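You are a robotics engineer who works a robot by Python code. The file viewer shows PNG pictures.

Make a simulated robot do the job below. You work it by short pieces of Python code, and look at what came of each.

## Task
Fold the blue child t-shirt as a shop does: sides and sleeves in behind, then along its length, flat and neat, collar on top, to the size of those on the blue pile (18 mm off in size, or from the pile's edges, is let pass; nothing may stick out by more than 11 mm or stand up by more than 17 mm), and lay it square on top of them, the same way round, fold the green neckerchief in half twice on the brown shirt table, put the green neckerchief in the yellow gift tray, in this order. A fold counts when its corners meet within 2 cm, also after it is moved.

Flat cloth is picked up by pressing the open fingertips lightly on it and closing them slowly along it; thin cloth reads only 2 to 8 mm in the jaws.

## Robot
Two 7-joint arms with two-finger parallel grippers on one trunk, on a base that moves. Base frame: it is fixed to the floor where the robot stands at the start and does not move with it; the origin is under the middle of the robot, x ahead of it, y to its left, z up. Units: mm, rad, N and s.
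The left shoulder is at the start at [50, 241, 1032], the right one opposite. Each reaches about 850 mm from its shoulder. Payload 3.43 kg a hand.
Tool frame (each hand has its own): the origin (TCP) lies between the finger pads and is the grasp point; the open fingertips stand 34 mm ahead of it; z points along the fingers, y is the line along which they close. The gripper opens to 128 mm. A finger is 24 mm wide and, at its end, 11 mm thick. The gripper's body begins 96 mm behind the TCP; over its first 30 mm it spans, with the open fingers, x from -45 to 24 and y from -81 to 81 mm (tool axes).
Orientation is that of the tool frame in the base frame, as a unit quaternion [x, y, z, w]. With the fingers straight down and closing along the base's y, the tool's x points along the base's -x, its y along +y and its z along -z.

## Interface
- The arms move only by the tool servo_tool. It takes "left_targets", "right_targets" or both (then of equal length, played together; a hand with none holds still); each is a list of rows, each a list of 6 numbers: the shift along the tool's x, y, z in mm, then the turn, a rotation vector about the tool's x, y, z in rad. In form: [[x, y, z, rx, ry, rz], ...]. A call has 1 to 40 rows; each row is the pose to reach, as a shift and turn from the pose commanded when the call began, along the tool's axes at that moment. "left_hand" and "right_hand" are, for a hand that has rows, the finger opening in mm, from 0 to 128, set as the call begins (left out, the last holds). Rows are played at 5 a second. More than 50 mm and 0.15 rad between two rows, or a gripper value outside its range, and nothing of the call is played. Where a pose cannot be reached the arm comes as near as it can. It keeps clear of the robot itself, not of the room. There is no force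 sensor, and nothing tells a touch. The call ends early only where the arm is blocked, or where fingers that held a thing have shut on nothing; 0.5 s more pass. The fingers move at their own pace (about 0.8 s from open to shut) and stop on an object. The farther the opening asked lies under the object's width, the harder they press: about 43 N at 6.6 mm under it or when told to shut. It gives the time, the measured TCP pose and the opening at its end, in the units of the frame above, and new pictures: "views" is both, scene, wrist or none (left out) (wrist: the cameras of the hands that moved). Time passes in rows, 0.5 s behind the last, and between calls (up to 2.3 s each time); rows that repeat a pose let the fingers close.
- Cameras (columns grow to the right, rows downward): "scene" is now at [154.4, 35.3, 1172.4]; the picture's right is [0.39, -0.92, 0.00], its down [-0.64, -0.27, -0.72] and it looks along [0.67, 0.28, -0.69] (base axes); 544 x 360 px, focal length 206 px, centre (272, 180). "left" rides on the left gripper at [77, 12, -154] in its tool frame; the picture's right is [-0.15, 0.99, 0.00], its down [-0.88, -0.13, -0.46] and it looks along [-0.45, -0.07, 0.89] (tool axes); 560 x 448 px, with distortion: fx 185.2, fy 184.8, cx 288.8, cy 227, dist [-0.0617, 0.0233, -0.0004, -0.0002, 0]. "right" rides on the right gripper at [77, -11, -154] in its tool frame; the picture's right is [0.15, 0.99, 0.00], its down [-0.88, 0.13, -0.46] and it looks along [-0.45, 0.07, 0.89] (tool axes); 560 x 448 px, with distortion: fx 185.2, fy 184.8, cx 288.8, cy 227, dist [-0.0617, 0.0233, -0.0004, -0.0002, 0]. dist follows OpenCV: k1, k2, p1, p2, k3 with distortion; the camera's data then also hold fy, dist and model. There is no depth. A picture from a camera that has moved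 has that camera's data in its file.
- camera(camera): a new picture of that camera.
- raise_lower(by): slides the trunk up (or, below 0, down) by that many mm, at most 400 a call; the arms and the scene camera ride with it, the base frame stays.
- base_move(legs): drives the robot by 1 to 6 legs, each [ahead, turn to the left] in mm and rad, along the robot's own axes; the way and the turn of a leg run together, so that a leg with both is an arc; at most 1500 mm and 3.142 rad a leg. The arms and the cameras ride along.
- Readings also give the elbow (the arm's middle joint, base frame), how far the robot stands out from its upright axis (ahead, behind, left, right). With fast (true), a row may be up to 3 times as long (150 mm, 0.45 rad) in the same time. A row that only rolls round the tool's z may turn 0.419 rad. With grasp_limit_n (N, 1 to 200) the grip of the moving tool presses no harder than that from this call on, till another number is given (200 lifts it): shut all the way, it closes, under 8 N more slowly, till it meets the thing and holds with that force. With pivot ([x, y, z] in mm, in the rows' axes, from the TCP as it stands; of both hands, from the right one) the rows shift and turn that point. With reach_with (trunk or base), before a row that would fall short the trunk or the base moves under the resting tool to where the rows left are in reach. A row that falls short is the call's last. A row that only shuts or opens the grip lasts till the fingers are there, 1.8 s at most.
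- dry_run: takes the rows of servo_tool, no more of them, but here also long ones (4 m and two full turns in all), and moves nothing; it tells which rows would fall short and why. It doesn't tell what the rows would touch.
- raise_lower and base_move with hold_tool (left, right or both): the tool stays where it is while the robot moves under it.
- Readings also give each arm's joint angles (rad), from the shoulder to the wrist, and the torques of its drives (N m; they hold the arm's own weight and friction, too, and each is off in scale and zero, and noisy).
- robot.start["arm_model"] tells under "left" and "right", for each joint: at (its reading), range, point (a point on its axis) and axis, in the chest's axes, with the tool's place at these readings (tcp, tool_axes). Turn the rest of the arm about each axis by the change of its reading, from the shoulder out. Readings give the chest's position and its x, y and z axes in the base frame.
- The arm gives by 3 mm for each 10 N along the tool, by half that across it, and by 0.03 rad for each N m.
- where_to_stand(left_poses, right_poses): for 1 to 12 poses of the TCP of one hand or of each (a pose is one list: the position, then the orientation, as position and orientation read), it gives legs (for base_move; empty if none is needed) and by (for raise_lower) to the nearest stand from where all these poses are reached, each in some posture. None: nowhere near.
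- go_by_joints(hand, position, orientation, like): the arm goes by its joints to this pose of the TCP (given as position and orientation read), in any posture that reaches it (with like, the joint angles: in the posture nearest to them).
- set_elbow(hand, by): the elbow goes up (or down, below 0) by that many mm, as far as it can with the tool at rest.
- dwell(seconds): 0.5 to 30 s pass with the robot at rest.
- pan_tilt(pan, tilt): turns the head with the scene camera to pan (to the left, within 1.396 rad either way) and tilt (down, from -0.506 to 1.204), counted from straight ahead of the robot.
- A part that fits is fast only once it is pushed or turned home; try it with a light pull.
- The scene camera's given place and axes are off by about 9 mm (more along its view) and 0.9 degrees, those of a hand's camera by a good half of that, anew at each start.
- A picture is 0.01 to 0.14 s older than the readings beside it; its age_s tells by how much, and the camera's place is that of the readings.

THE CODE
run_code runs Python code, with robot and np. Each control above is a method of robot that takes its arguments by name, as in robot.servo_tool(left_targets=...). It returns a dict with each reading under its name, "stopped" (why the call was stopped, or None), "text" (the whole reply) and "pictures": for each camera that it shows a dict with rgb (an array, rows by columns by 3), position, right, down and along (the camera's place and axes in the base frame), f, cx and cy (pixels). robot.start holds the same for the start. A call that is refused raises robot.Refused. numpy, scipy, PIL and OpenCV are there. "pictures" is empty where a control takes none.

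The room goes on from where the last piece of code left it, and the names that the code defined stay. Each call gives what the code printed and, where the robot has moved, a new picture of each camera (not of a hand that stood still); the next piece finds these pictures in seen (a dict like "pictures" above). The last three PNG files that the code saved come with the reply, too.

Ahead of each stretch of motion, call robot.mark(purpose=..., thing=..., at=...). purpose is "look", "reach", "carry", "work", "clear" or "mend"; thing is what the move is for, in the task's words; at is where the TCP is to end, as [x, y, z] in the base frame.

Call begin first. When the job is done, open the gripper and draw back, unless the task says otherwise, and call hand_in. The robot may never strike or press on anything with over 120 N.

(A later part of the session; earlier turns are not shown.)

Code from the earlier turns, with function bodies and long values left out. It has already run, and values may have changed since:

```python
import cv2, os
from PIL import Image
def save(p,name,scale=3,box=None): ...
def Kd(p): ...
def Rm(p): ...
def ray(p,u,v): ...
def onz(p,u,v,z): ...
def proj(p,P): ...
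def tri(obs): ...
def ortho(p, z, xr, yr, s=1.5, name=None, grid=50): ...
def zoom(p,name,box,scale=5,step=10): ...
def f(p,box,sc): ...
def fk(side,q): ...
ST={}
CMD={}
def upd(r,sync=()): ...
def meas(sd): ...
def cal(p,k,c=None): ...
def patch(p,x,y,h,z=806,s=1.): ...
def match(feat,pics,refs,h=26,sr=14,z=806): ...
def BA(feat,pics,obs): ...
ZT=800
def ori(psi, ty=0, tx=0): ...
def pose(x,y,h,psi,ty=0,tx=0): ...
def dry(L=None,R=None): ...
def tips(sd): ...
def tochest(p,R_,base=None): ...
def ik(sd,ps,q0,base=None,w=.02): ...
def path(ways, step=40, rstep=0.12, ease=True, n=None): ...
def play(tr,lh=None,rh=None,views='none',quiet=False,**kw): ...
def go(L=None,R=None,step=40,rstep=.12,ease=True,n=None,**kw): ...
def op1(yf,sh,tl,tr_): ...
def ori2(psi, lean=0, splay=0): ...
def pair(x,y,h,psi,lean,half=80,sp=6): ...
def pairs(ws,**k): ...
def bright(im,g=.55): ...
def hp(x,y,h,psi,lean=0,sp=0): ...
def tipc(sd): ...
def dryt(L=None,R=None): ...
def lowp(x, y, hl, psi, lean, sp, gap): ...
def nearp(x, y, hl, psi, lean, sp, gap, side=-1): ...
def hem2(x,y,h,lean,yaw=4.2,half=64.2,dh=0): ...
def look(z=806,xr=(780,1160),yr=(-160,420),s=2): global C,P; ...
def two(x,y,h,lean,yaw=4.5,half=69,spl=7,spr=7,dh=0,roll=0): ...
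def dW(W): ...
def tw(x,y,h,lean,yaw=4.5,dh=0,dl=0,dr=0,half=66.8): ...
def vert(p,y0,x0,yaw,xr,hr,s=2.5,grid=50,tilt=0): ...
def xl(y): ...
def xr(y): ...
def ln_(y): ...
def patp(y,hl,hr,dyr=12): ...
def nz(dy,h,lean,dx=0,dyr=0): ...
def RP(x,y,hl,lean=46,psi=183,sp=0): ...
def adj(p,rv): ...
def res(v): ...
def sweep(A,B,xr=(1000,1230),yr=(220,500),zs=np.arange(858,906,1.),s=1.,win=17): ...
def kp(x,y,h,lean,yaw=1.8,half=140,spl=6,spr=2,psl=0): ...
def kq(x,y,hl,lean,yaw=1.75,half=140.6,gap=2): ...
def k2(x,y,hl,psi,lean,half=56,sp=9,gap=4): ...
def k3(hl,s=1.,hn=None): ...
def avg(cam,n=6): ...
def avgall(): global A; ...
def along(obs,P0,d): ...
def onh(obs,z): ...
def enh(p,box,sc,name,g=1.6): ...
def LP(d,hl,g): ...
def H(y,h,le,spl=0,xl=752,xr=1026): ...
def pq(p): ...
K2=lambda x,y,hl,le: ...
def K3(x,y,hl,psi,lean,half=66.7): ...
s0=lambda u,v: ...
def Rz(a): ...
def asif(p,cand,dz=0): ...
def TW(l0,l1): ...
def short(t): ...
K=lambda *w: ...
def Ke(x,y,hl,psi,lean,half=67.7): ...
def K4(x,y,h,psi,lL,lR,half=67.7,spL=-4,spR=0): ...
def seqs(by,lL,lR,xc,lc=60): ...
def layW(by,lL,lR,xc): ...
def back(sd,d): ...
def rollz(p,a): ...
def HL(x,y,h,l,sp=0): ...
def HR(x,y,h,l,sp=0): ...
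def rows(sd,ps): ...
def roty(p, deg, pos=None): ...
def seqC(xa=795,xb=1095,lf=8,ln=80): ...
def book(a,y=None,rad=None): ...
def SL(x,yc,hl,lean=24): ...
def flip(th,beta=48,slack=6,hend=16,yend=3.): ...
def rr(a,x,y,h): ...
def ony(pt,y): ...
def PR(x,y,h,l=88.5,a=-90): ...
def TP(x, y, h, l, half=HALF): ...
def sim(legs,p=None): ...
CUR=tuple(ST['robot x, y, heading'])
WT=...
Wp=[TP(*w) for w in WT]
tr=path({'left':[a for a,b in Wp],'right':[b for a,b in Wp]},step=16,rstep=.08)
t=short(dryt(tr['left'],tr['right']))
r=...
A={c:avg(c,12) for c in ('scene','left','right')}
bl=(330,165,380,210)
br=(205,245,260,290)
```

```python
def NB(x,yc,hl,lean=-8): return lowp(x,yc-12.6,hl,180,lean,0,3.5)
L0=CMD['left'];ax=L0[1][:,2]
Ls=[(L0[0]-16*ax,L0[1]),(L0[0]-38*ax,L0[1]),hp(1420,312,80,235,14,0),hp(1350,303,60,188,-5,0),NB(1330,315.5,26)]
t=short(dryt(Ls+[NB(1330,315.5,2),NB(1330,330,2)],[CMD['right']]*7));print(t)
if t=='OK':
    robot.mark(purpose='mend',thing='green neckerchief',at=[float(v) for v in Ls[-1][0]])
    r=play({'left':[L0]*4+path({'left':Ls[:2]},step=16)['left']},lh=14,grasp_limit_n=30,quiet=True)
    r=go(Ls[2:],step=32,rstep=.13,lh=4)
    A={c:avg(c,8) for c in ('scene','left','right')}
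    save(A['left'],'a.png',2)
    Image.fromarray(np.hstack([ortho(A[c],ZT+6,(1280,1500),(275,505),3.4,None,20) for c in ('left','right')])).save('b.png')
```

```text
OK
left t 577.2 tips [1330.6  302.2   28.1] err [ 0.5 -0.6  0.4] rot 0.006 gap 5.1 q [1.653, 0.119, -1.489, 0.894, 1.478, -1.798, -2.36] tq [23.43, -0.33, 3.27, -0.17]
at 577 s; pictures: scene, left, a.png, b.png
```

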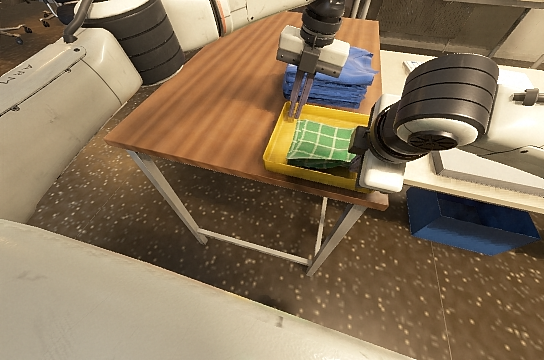

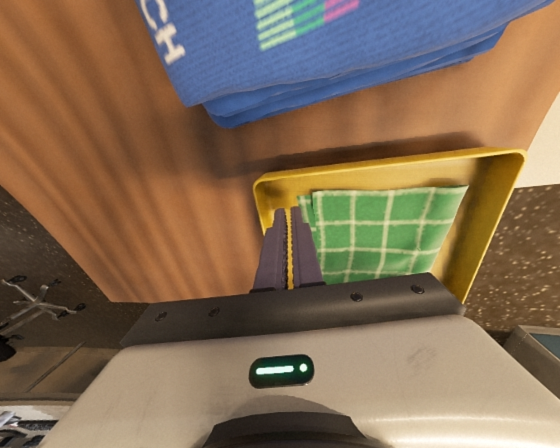

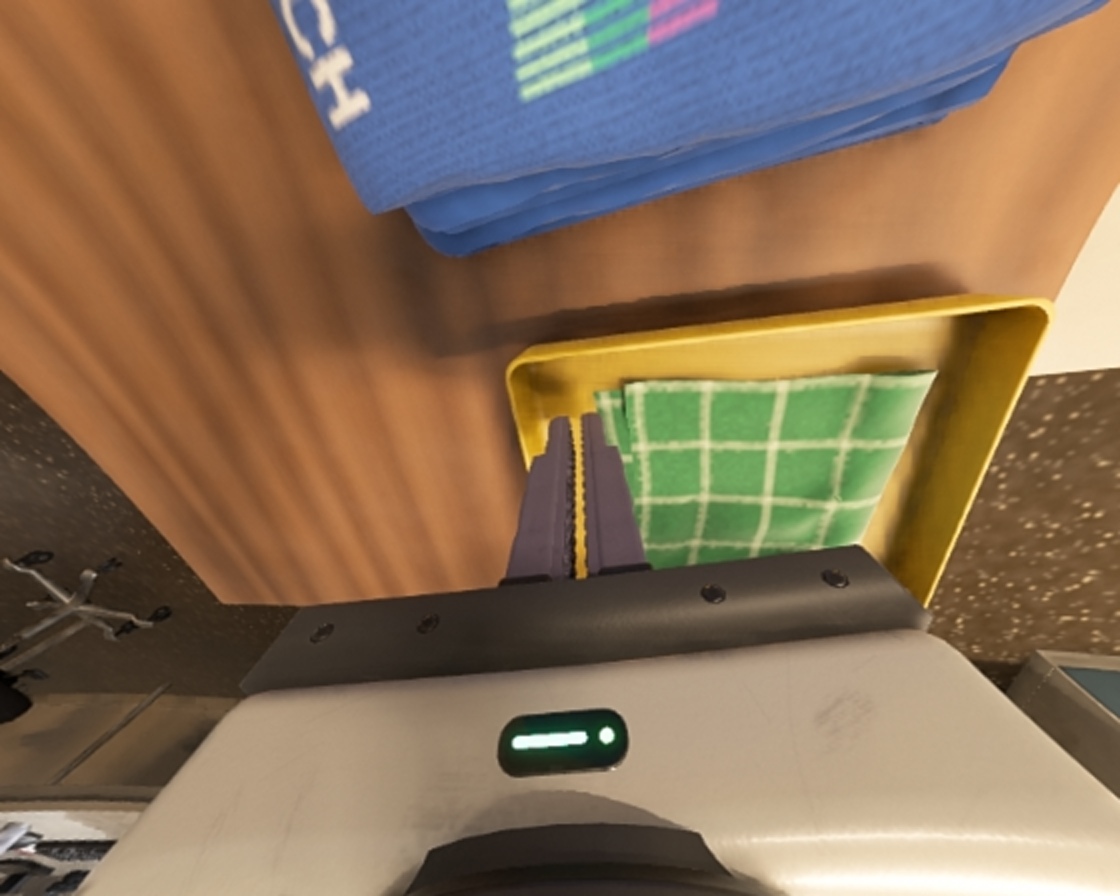

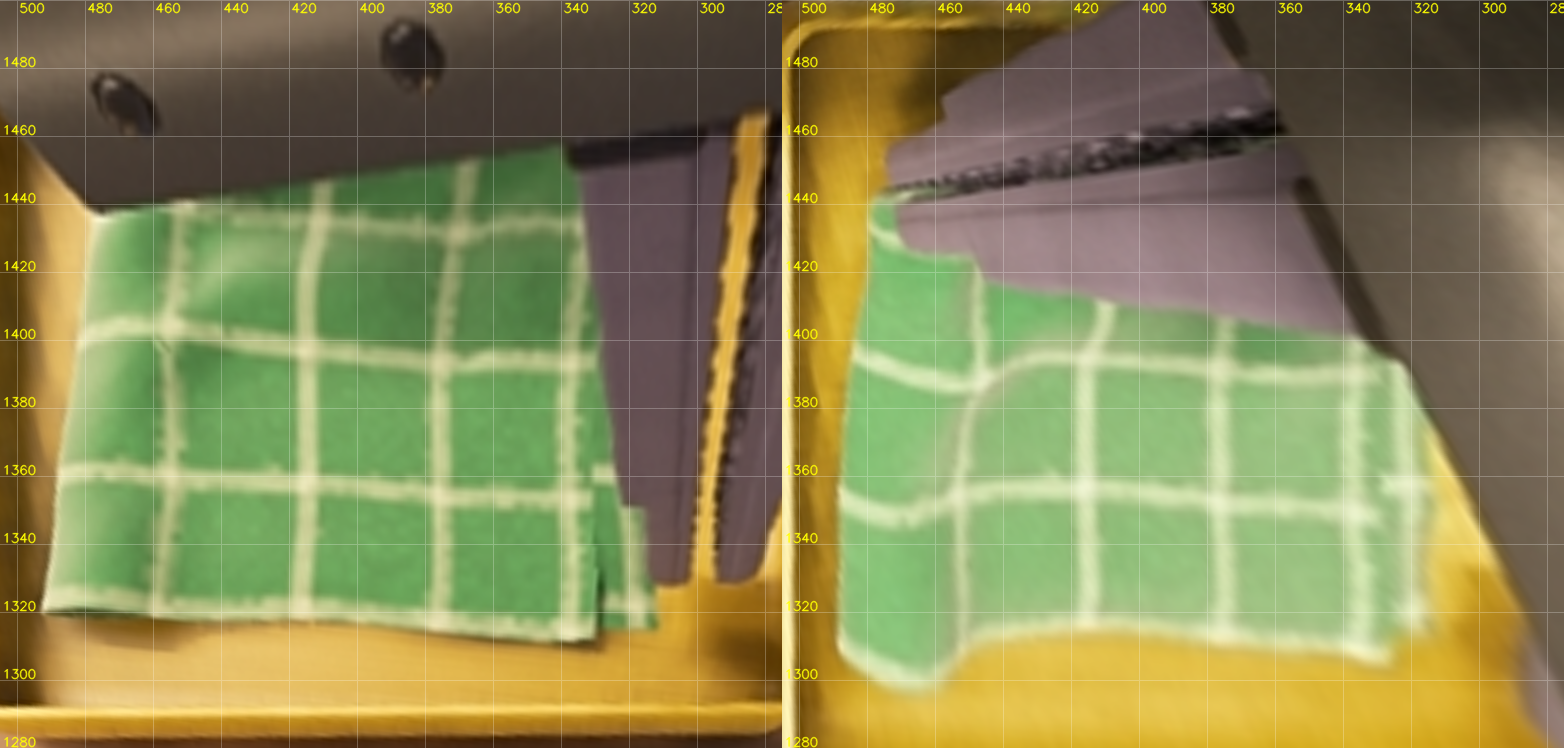

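```python
avgall()
ortho(A['left'],ZT+6,(1280,1500),(275,505),3.4,'o1.png',grid=20)
Image.fromarray(cv2.resize(A['left']['rgb'],None,fx=2,fy=2,interpolation=cv2.INTER_CUBIC)).save('l.png')
Image.fromarray(cv2.resize(A['right']['rgb'],None,fx=2,fy=2,interpolation=cv2.INTER_CUBIC)).save('r.png')
print(ST['t'], {k:ST[k] for k in ST if 'left' in k})
```

```text
577.2 {'left_position': [1330.5, 307.0, 861.8], 'left_orientation': [-0.002, 0.997, -0.071, 0.002], 'left_finger_gap': 5.1, 'left_joint angles': [1.653, 0.119, -1.489, 0.894, 1.478, -1.798, -2.36], 'left_joint torques': [23.43, -0.33, 3.27, -0.17, -0.06, 0.03, 0.1], 'left_elbow': [1552.0, 142.0, 1058.0], 'trunk travel left (down, up)': [-202.0, 199.0], "left joints allow a turn about the tool's z of": [0.524, -5.411], 'left hand out of reach, approached as far as the arm can': 'row 15 (row 15: joint 3, 6 at its end (1 is at the shoulder); short by 6.0 mm and 0.052 rad)'}
at 577 s; pictures: o1.png, l.png, r.png
```

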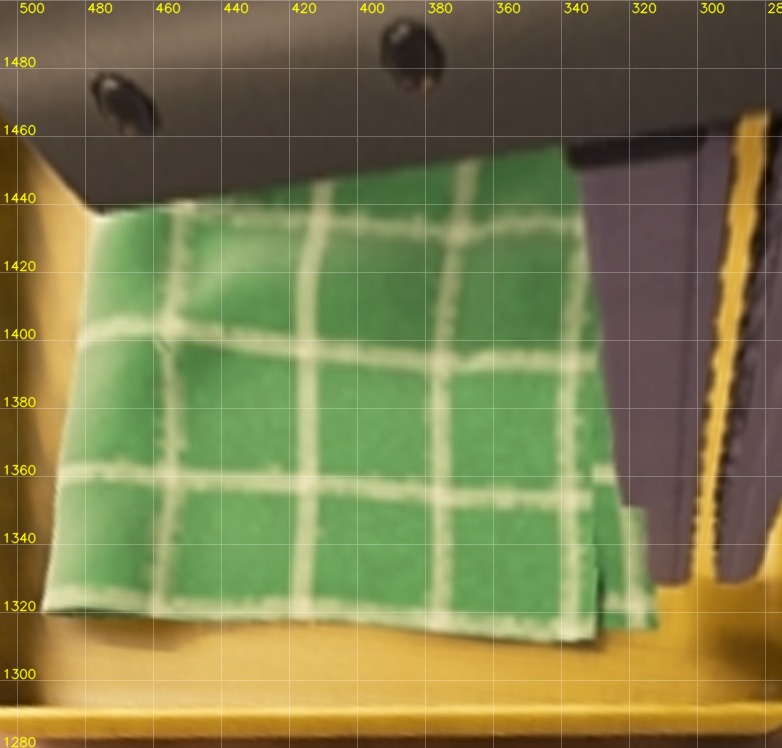

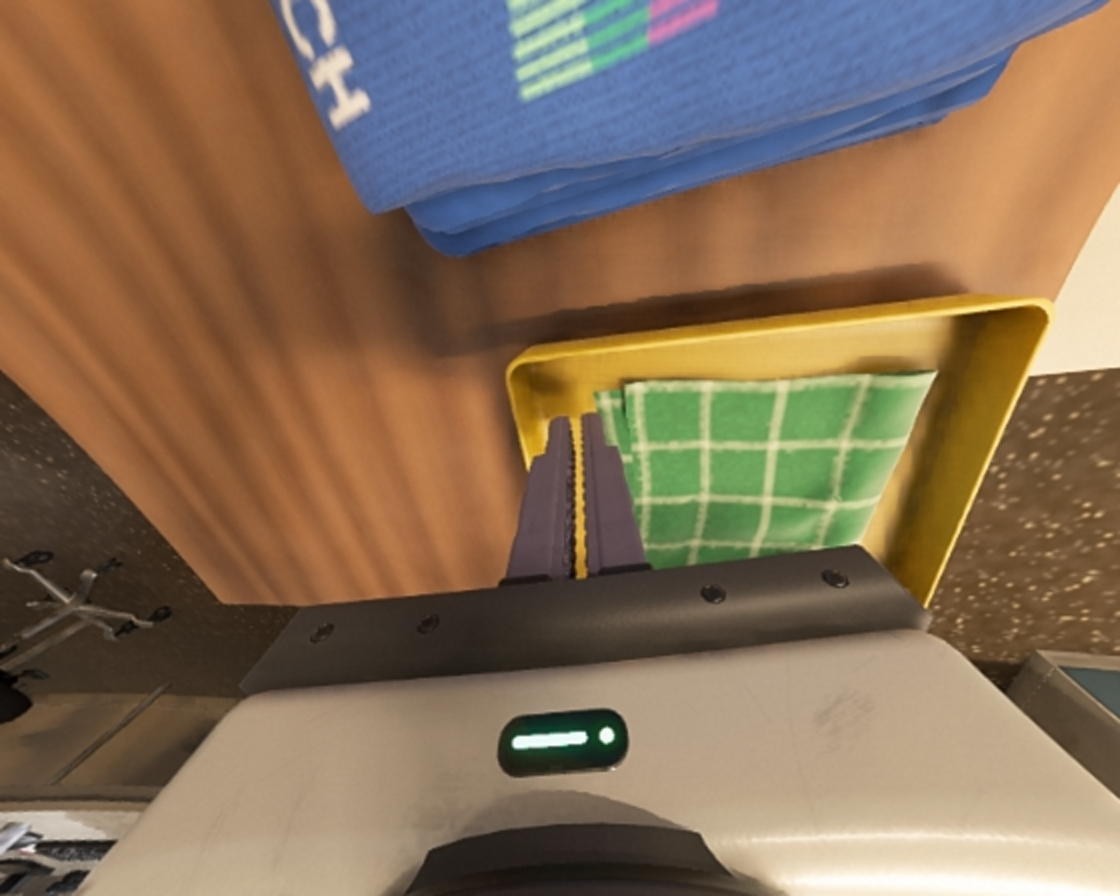

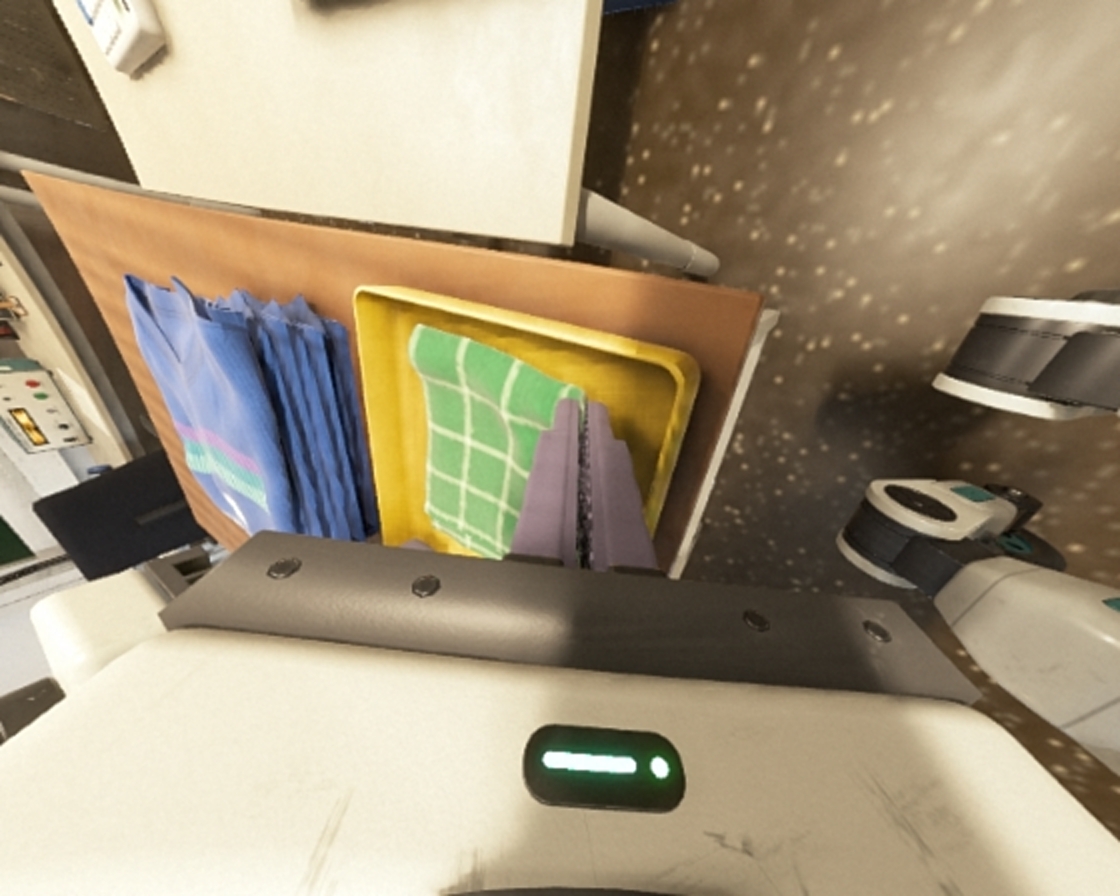

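```python
robot.mark(purpose='mend',thing='green neckerchief',at=[float(v) for v in NB(1330,315.5,3.5)[0]])
r=go([NB(1330,315.5,6)],step=12)
r=go([NB(1330,315.5,4)],step=12)
avgall()
enh(A['left'],(250,160,370,260),8,'l.png',1.2)
```

```text
left t 578.1 tips [1330.6  302.6    8. ] err [ 0.5 -0.2  0.3] rot 0.007 gap 5.1 q [1.618, 0.126, -1.494, 0.913, 1.459, -1.768, -2.344] tq [22.87, -0.27, 3.36, -0.12]
left t 578.7 tips [1330.6  302.8    7.2] err [ 0.6 -0.1  1.5] rot 0.006 gap 5.1 q [1.616, 0.127, -1.494, 0.916, 1.459, -1.766, -2.344] tq [19.73, -0.26, 3.07, -0.03]
at 579 s; pictures: scene, left, l.png
```

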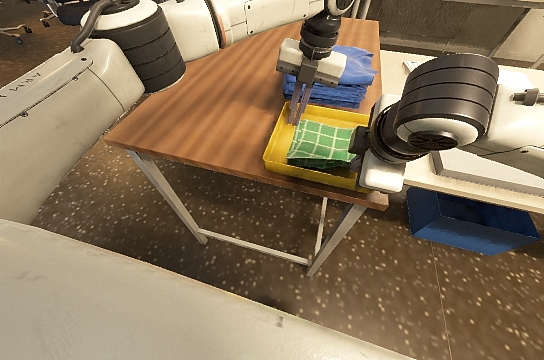

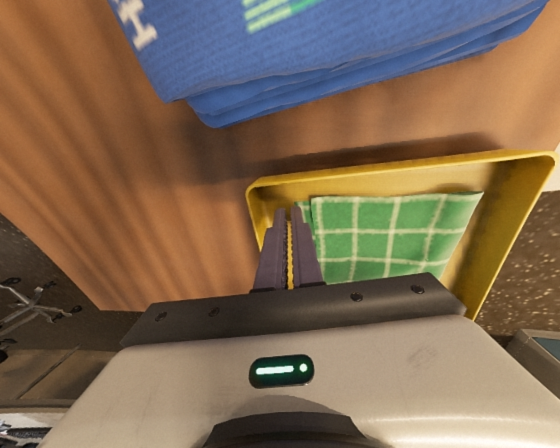

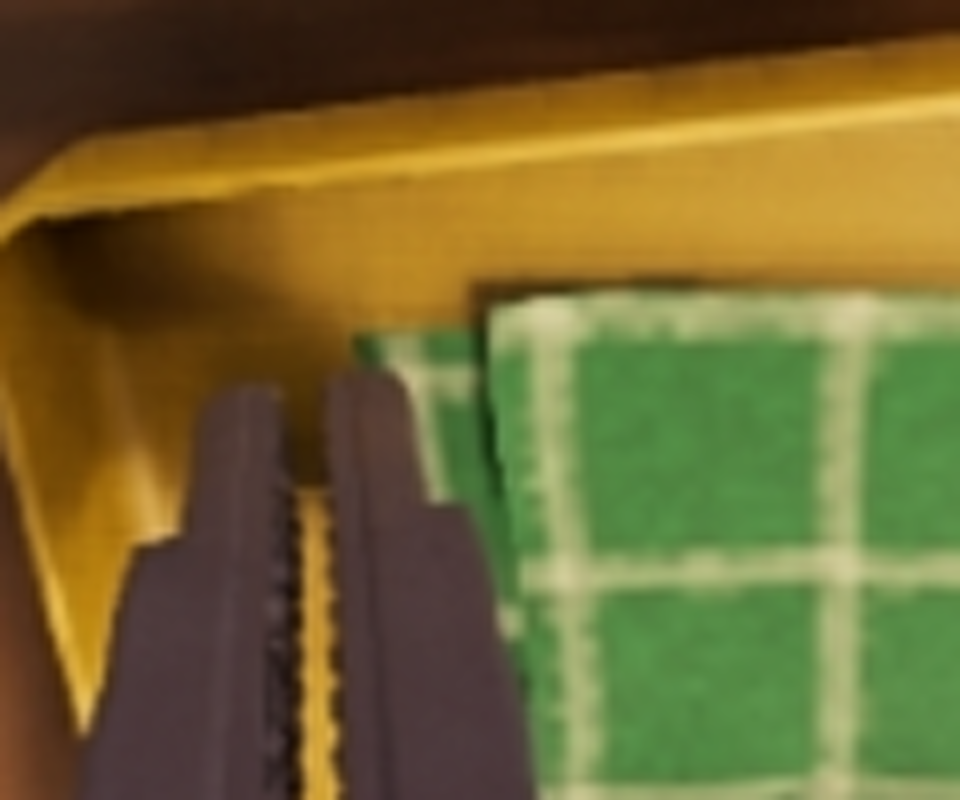

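```python
robot.mark(purpose='mend',thing='green neckerchief',at=[float(v) for v in NB(1330,327,4.6)[0]])
r=go([NB(1330,317,4.6),NB(1330,327,4.6)],step=3)
avgall()
enh(A['left'],(250,160,370,260),8,'l.png',1.2)
ortho(A['left'],ZT+6,(1280,1500),(275,505),3.4,'o1.png',grid=20)
```

```text
left t 580.2 tips [1330.6  313.9    7.4] err [ 0.5 -0.4  1.1] rot 0.007 gap 5.1 q [1.616, 0.091, -1.492, 0.88, 1.456, -1.766, -2.342] tq [21.17, -1.22, 3.11, -0.33]
at 580 s; pictures: scene, left, l.png, o1.png
```

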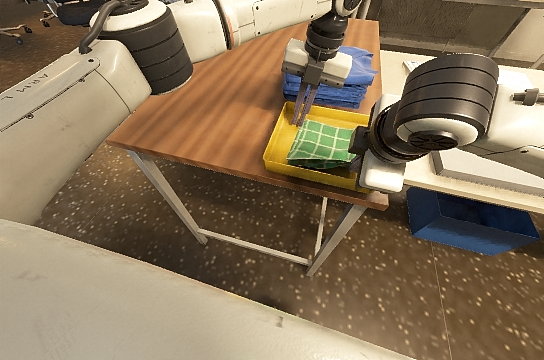

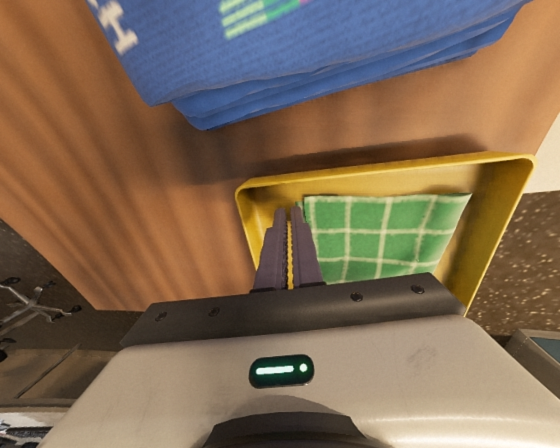

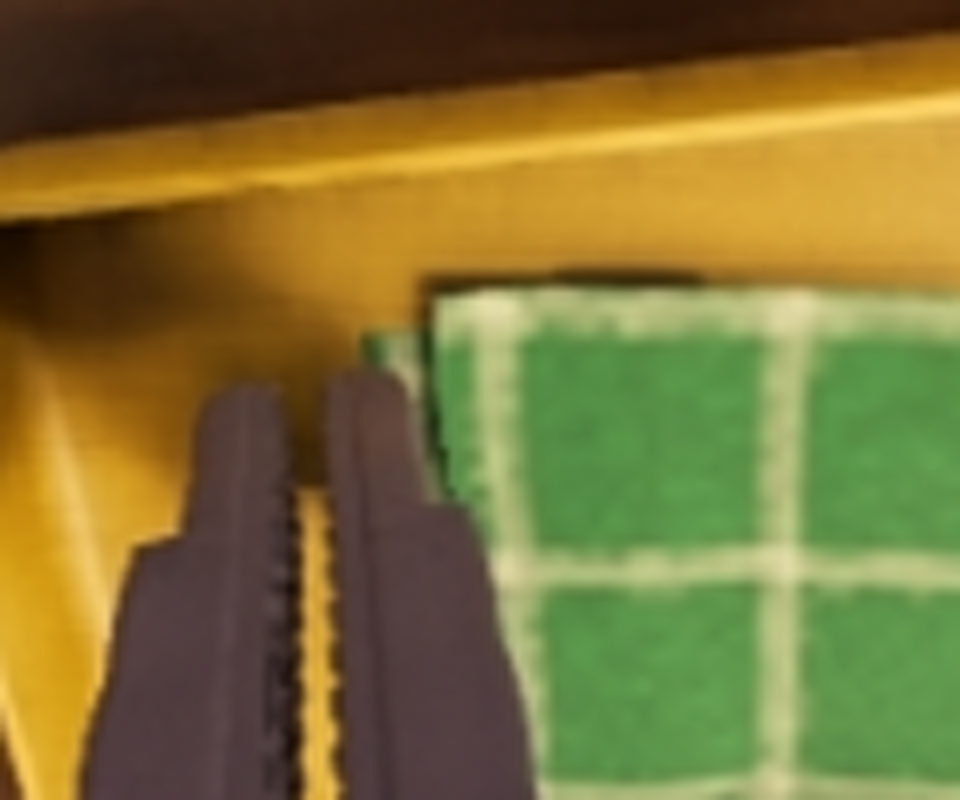

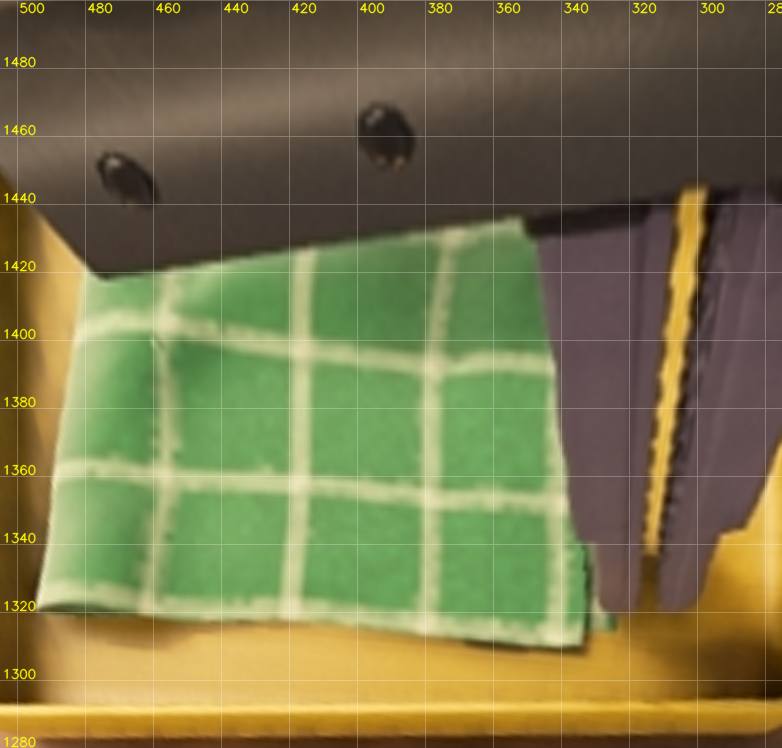

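```python
robot.mark(purpose='mend',thing='green neckerchief',at=[float(v) for v in NB(1330,330,4.6)[0]])
r=go([NB(1330,330,4.6)],step=3)
r=play({'left':[CMD['left']]*2},quiet=True)
robot.mark(purpose='clear',thing='green neckerchief',at=[float(v) for v in NB(1332,320,26)[0]])
r=go([NB(1330,329.5,8),NB(1332,320,26)],step=7)
avgall()
enh(A['left'],(250,160,370,260),8,'l.png',1.2)
ortho(A['left'],ZT+6,(1280,1500),(275,505),3.4,'o1.png',grid=20)
```

```text
left t 580.9 tips [1330.4  316.8    7.4] err [ 0.3 -0.5  1.1] rot 0.007 gap 5.1 q [1.616, 0.082, -1.491, 0.869, 1.454, -1.766, -2.344] tq [21.08, -1.32, 3.13, 0.06]
left t 582.9 tips [1333.  307.   28.] err [ 0.9 -0.3  0.3] rot 0.007 gap 5.1 q [1.665, 0.115, -1.51, 0.904, 1.503, -1.787, -2.342] tq [23.08, -0.43, 3.41, -0.34]
at 583 s; pictures: scene, left, l.png, o1.png
```

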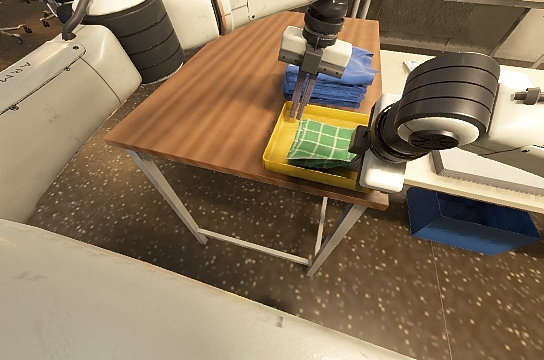

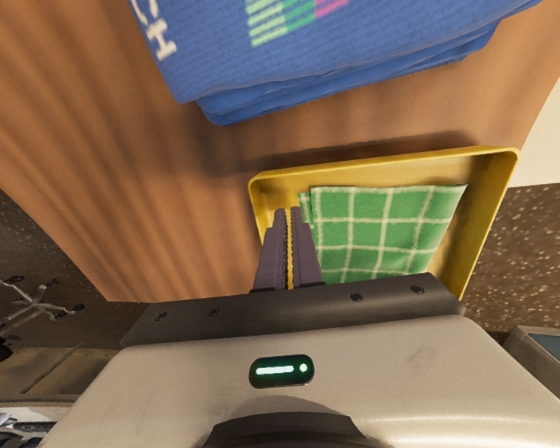

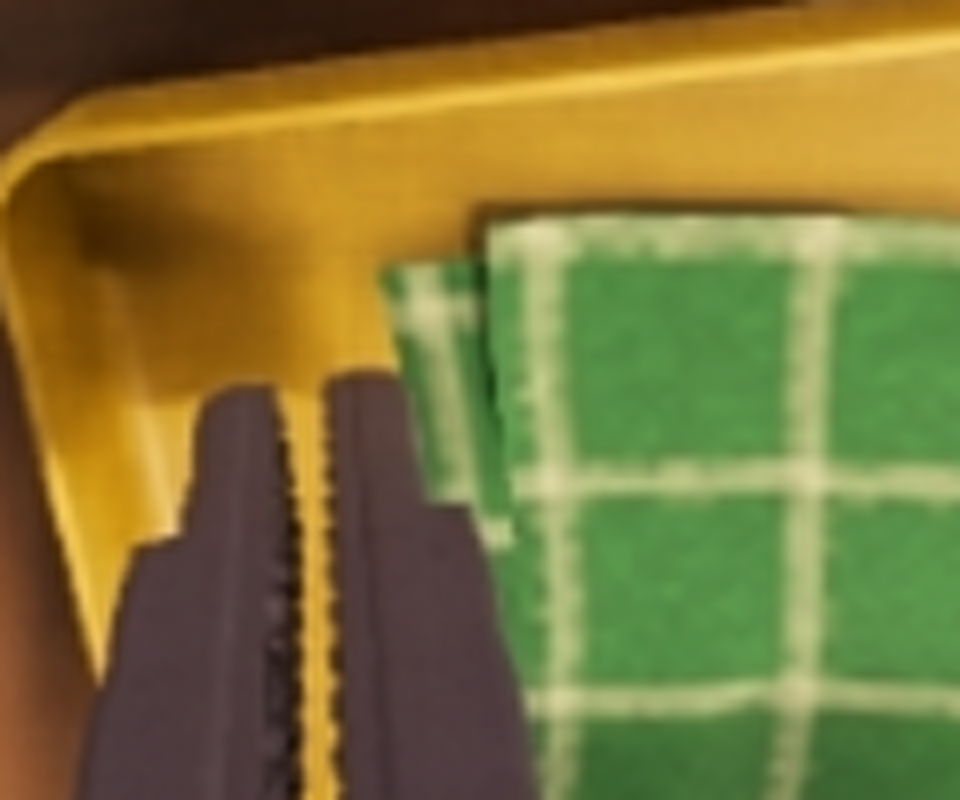

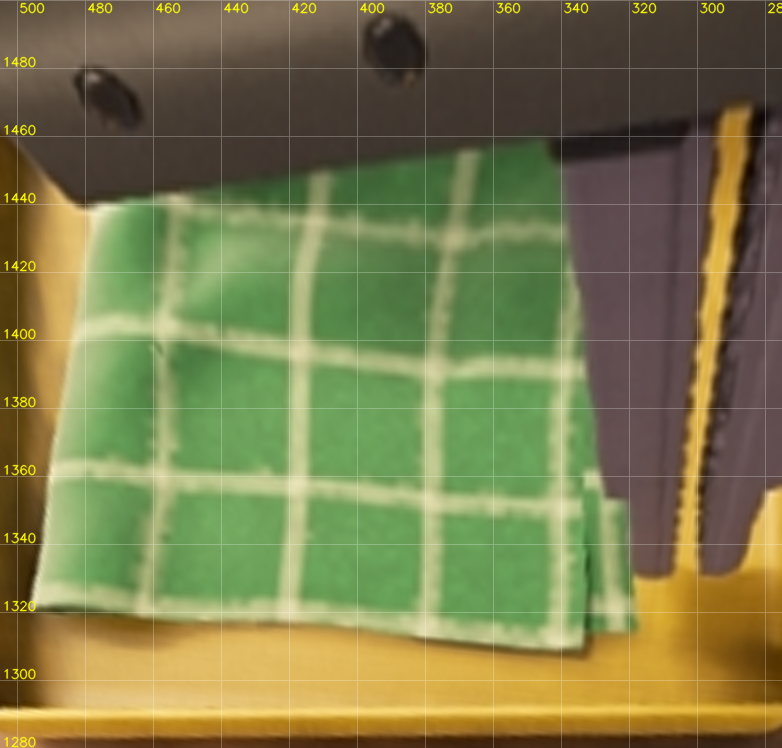

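```python
A1={k:dict(v) for k,v in A.items()}
p,R_=CMD['right']
ret=(p-38*R_[:,2],R_)
Rw=[ret,hp(1420,476,55,90,-18,0),hp(1338,487,34,90,0,0),hp(1338,487,4,90,0,0),hp(1400,480,4,90,0,0)]
print(dryt(None,Rw))
print(ST['right_joint angles'],ST['right_elbow'])
ortho(A['scene'],ZT+6,(1280,1500),(275,505),3.4,'o2.png',grid=20)
ortho(A['right'],ZT+6,(1280,1500),(275,505),3.4,'o3.png',grid=20)
```

```text
every row is in reach
[1.415, 0.457, -1.335, 2.114, 1.014, -1.78, -0.065] [1587.0, 760.0, 991.0]
at 583 s; pictures: scene, o2.png, o3.png
```

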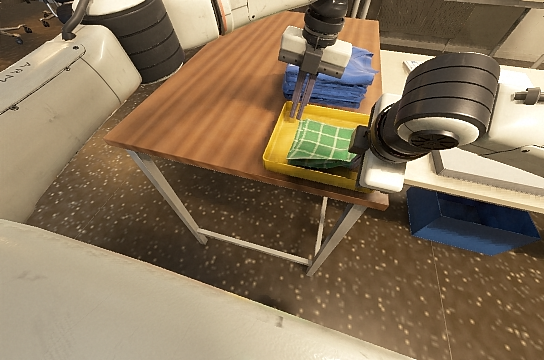

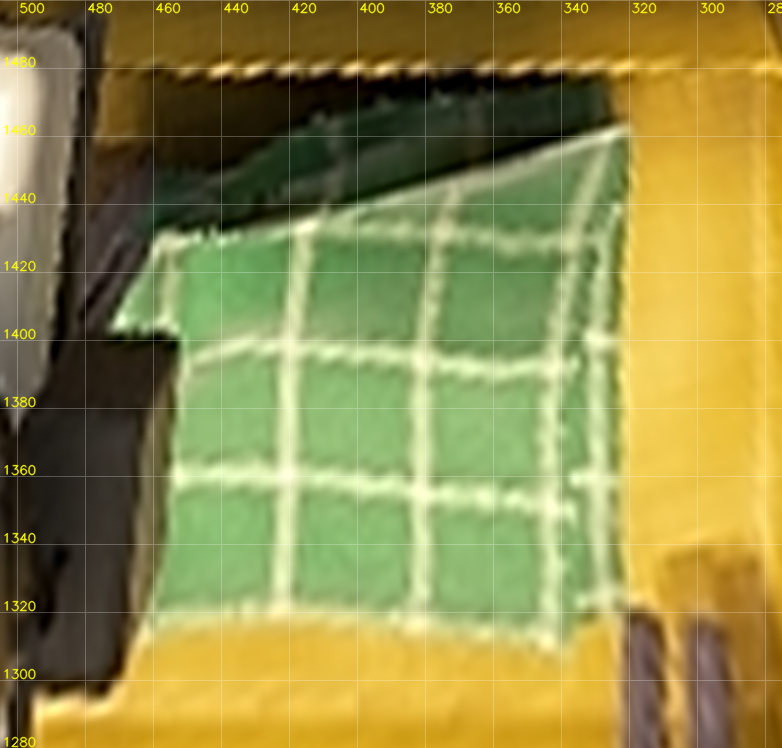

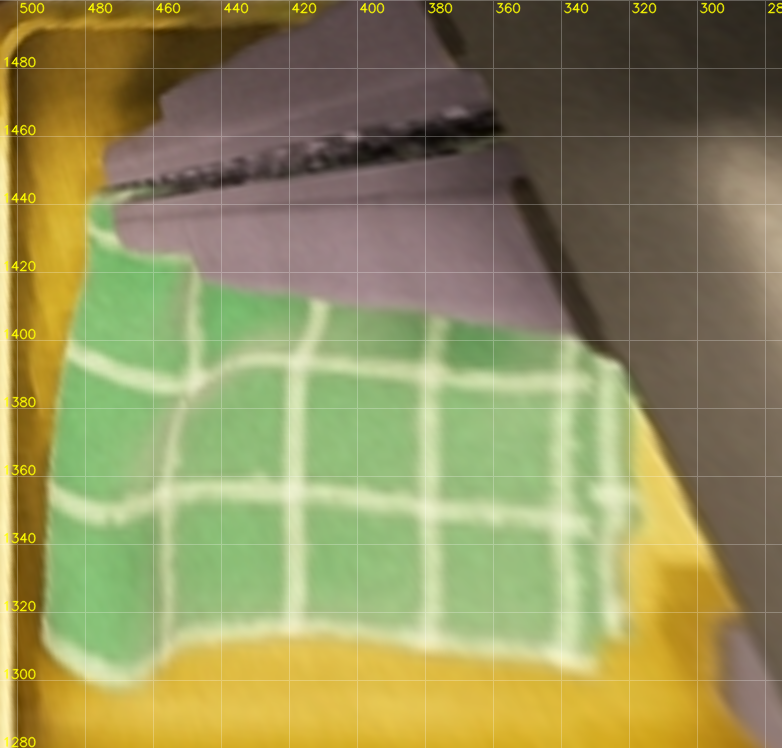

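```python
robot.mark(purpose='clear',thing='green neckerchief',at=[float(v) for v in ret[0]])
r=play({'right':[CMD['right']]*4},rh=14,grasp_limit_n=30)
r=go(None,[ret],step=10)
avgall()
ortho(A['scene'],ZT+6,(1280,1500),(275,505),3.4,'o2.png',grid=20)
ortho(A['right'],ZT+6,(1280,1500),(275,505),3.4,'o3.png',grid=20)
ortho(A['left'],ZT+6,(1280,1500),(275,505),3.4,'o1.png',grid=20)
```

```text
right t 584.3 tips [1449.9  466.    17.2] err [ 0.  -0.2  0.2] rot 0.005 gap 13.7 q [1.414, 0.457, -1.337, 2.115, 1.012, -1.78, -0.065] tq [10.74, 0.2, 7.66, 0.43]
right t 586.5 tips [1469.5  466.7   50.1] err [ 1.   0.4 -0.1] rot 0.002 gap 13.7 q [1.583, 0.468, -1.382, 2.161, 1.178, -1.763, 0.021] tq [9.95, 0.13, 7.42, -0.76]
at 587 s; pictures: scene, right, o2.png, o3.png, o1.png
```

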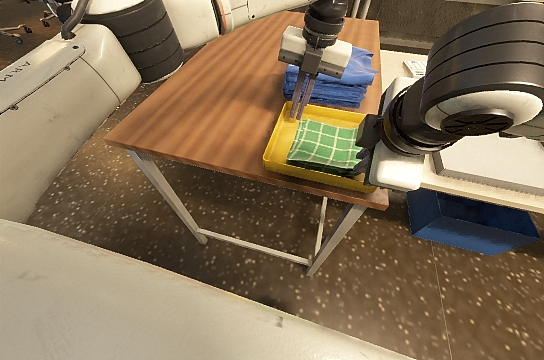

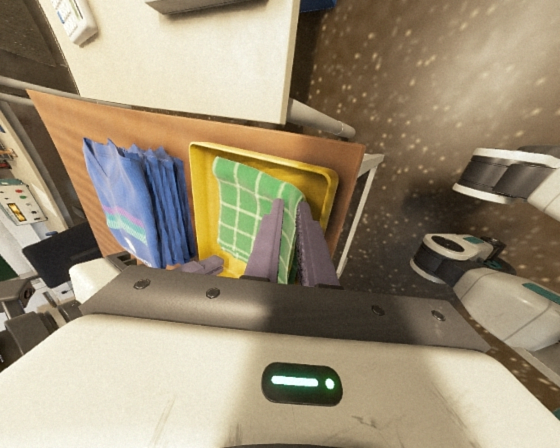

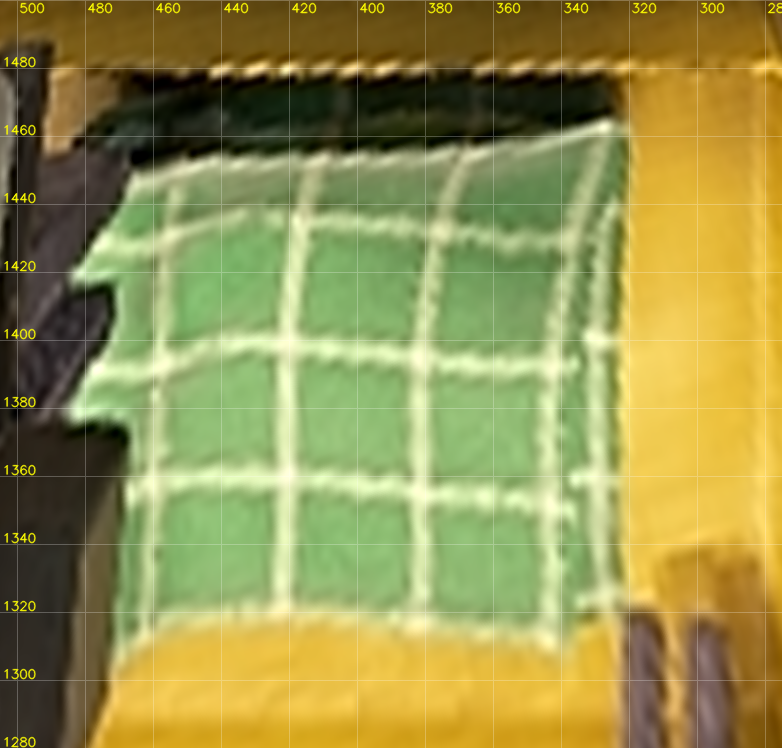

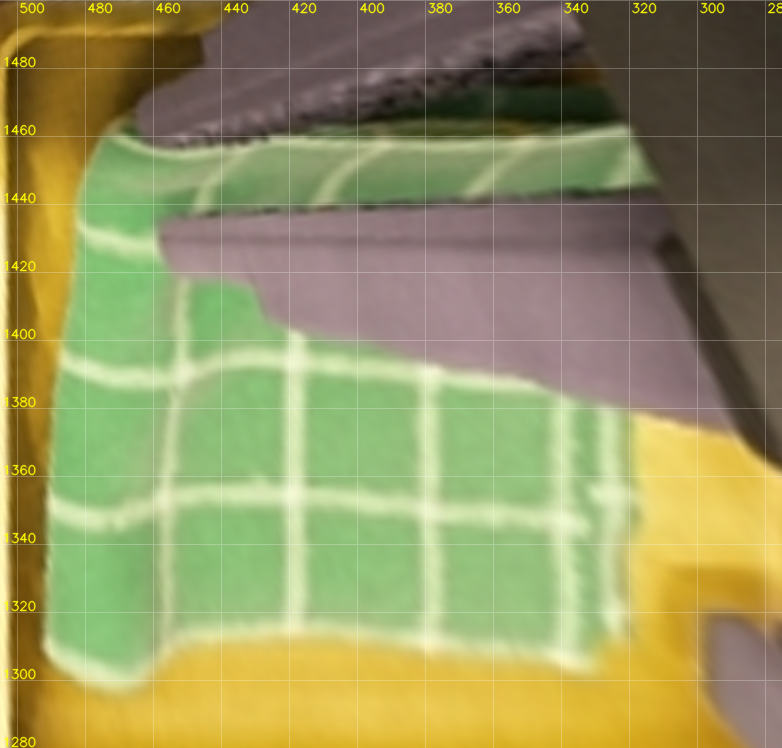

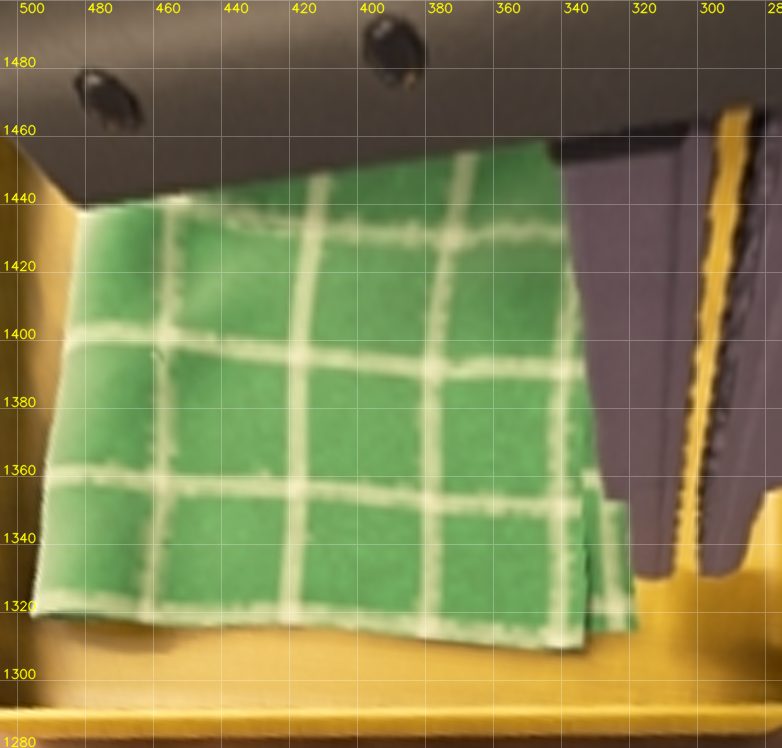

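```python
enh(A['scene'],(270,105,390,190),9,'s.png',0.7)
enh(A['right'],(200,145,340,295),7,'r.png',0.8)
```

```text
at 587 s; pictures: s.png, r.png
```

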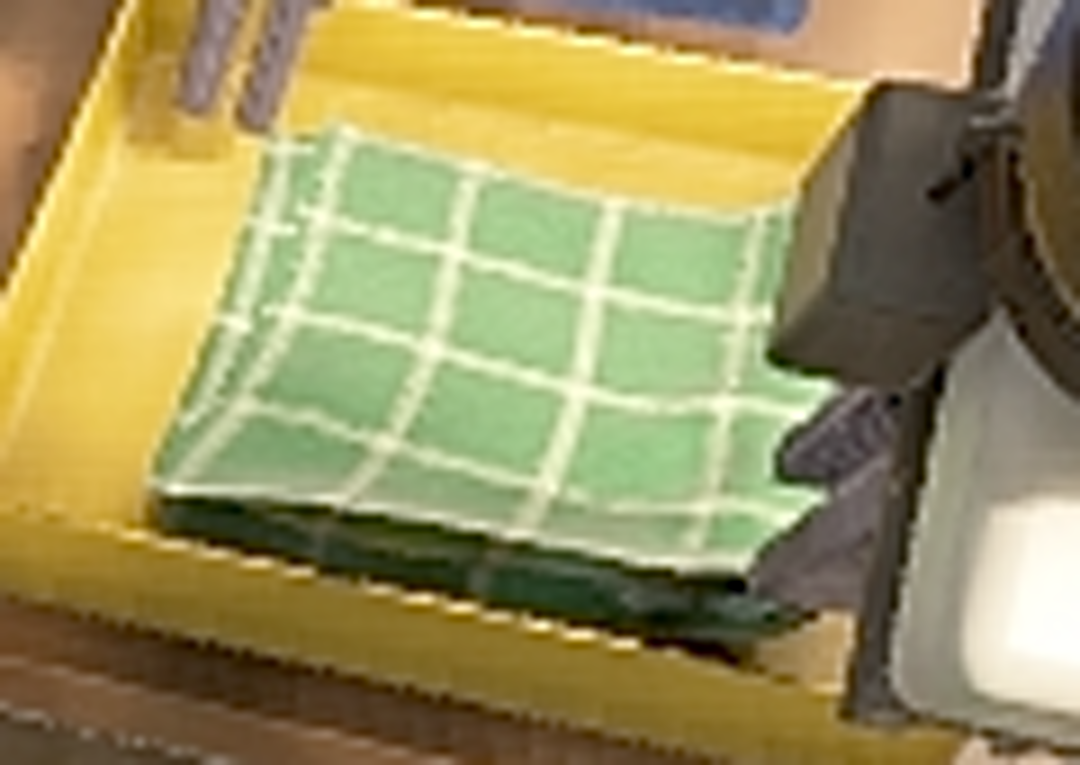

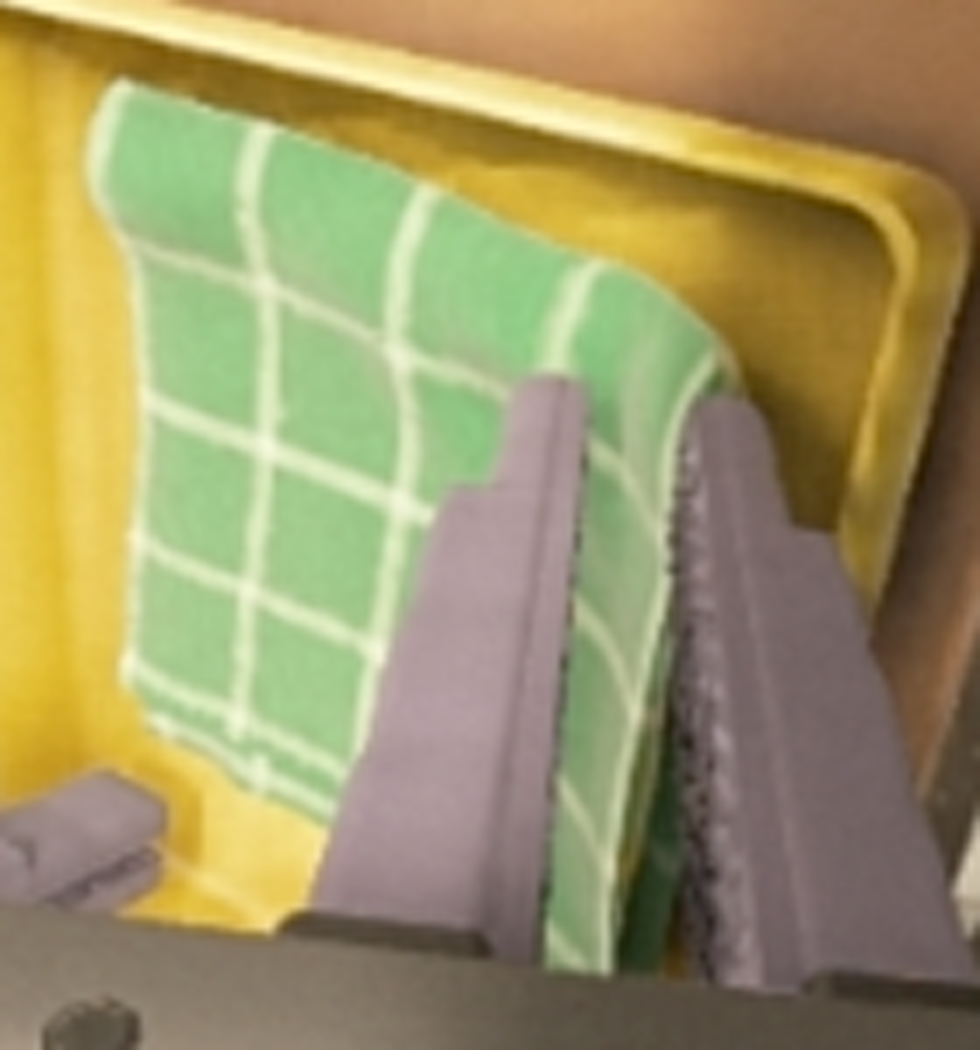

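```python
S_=f(A['scene'],(270,105,390,190),9);Rr=f(A['right'],(200,145,340,295),7)
for a,b in [((692,558),(662,550)),((525,533),(632,710)),((343,503),(607,880)),((722,400),(402,352)),((578,392),(405,497)),((595,290),(268,450)),((455,252),(255,595)),((745,315),(268,288))]:
    X,e=tri([S_(*a),Rr(*b)]);print((X-[0,0,ZT]).round(1),e)
print(A['scene']['position'],A['right']['position'],A['left']['position'])
for z in (4,10,15,20):
    print(z,(onz(*S_(152,487),ZT+z)-[0,0,ZT]).round(1),(onz(*S_(152,520),ZT+z)-[0,0,ZT]).round(1))
```

```text
[1470.5  446.3   33. ] [array([-0.3, -1.1]), array([ 1.8, -0.6])]
[1468.2  409.7   27.3] [array([-0.2, -1.2]), array([ 1.9, -0.6])]
[1469.   367.4   25.4] [array([-0.2, -1.4]), array([ 2. , -0.6])]
[1396.3  455.2   11.7] [array([-0. , -0.4]), array([ 0.7, -0.2])]
[1395.1  420.2    4.1] [array([-0.1, -0.7]), array([ 1.1, -0.3])]
[1358.3  420.1    7.4] [array([ 0. , -0.7]), array([ 1. , -0.2])]
[1355.5  381.1    8.1] [array([ 0. , -0.5]), array([ 0.7, -0.2])]
[1360.6  459.2   11.1] [array([ 0. , -0.7]), array([ 1.1, -0.2])]
[1771.8233  372.7543 1155.3402] [1547.3127  541.0694 1015.5915] [1250.3175  345.4593 1013.3859]
4 [1462.   321.1    4. ] [1472.5  323.7    4. ]
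10 [1467.2  322.    10. ] [1477.7  324.5   10. ]
15 [1471.7  322.7   15. ] [1481.9  325.2   15. ]
20 [1476.1  323.4   20. ] [1486.2  325.9   20. ]
at 587 s; pictures: none, as the robot has not moved
```

```python
Rw=[hp(1458,455,47,90,-10,0),hp(1458,450,34,90,0,0),hp(1463,450,14,90,0,0),hp(1464,450,6,90,0,0)]
t=dryt(None,Rw);print(t)
if 'every row' in t:
    robot.mark(purpose='work',thing='green neckerchief',at=[float(v) for v in Rw[-1][0]])
    r=go(None,Rw[:2],step=20,rstep=.1,rh=4)
    r=go(None,Rw[2:],step=7)
    avgall()
    enh(A['scene'],(270,105,390,190),9,'s.png',0.7)
    ortho(A['left'],ZT+6,(1280,1500),(275,505),3.4,'o1.png',grid=20)
```

```text
every row is in reach
right t 588.5 tips [1459.4  450.4   33.3] err [ 1.3  0.3 -0.7] rot 0.005 gap 3.1 q [1.58, 0.325, -1.358, 1.587, 1.585, -1.789, -0.325] tq [12.09, 0.2, 7.99, 0.34]
right t 590.1 tips [1465.1  450.5    6.3] err [1.1 0.4 0.3] rot 0.005 gap 3.5 q [1.546, 0.344, -1.4, 1.63, 1.559, -1.738, -0.305] tq [11.36, 0.53, 7.54, 0.44]
at 590 s; pictures: scene, right, s.png, o1.png
```

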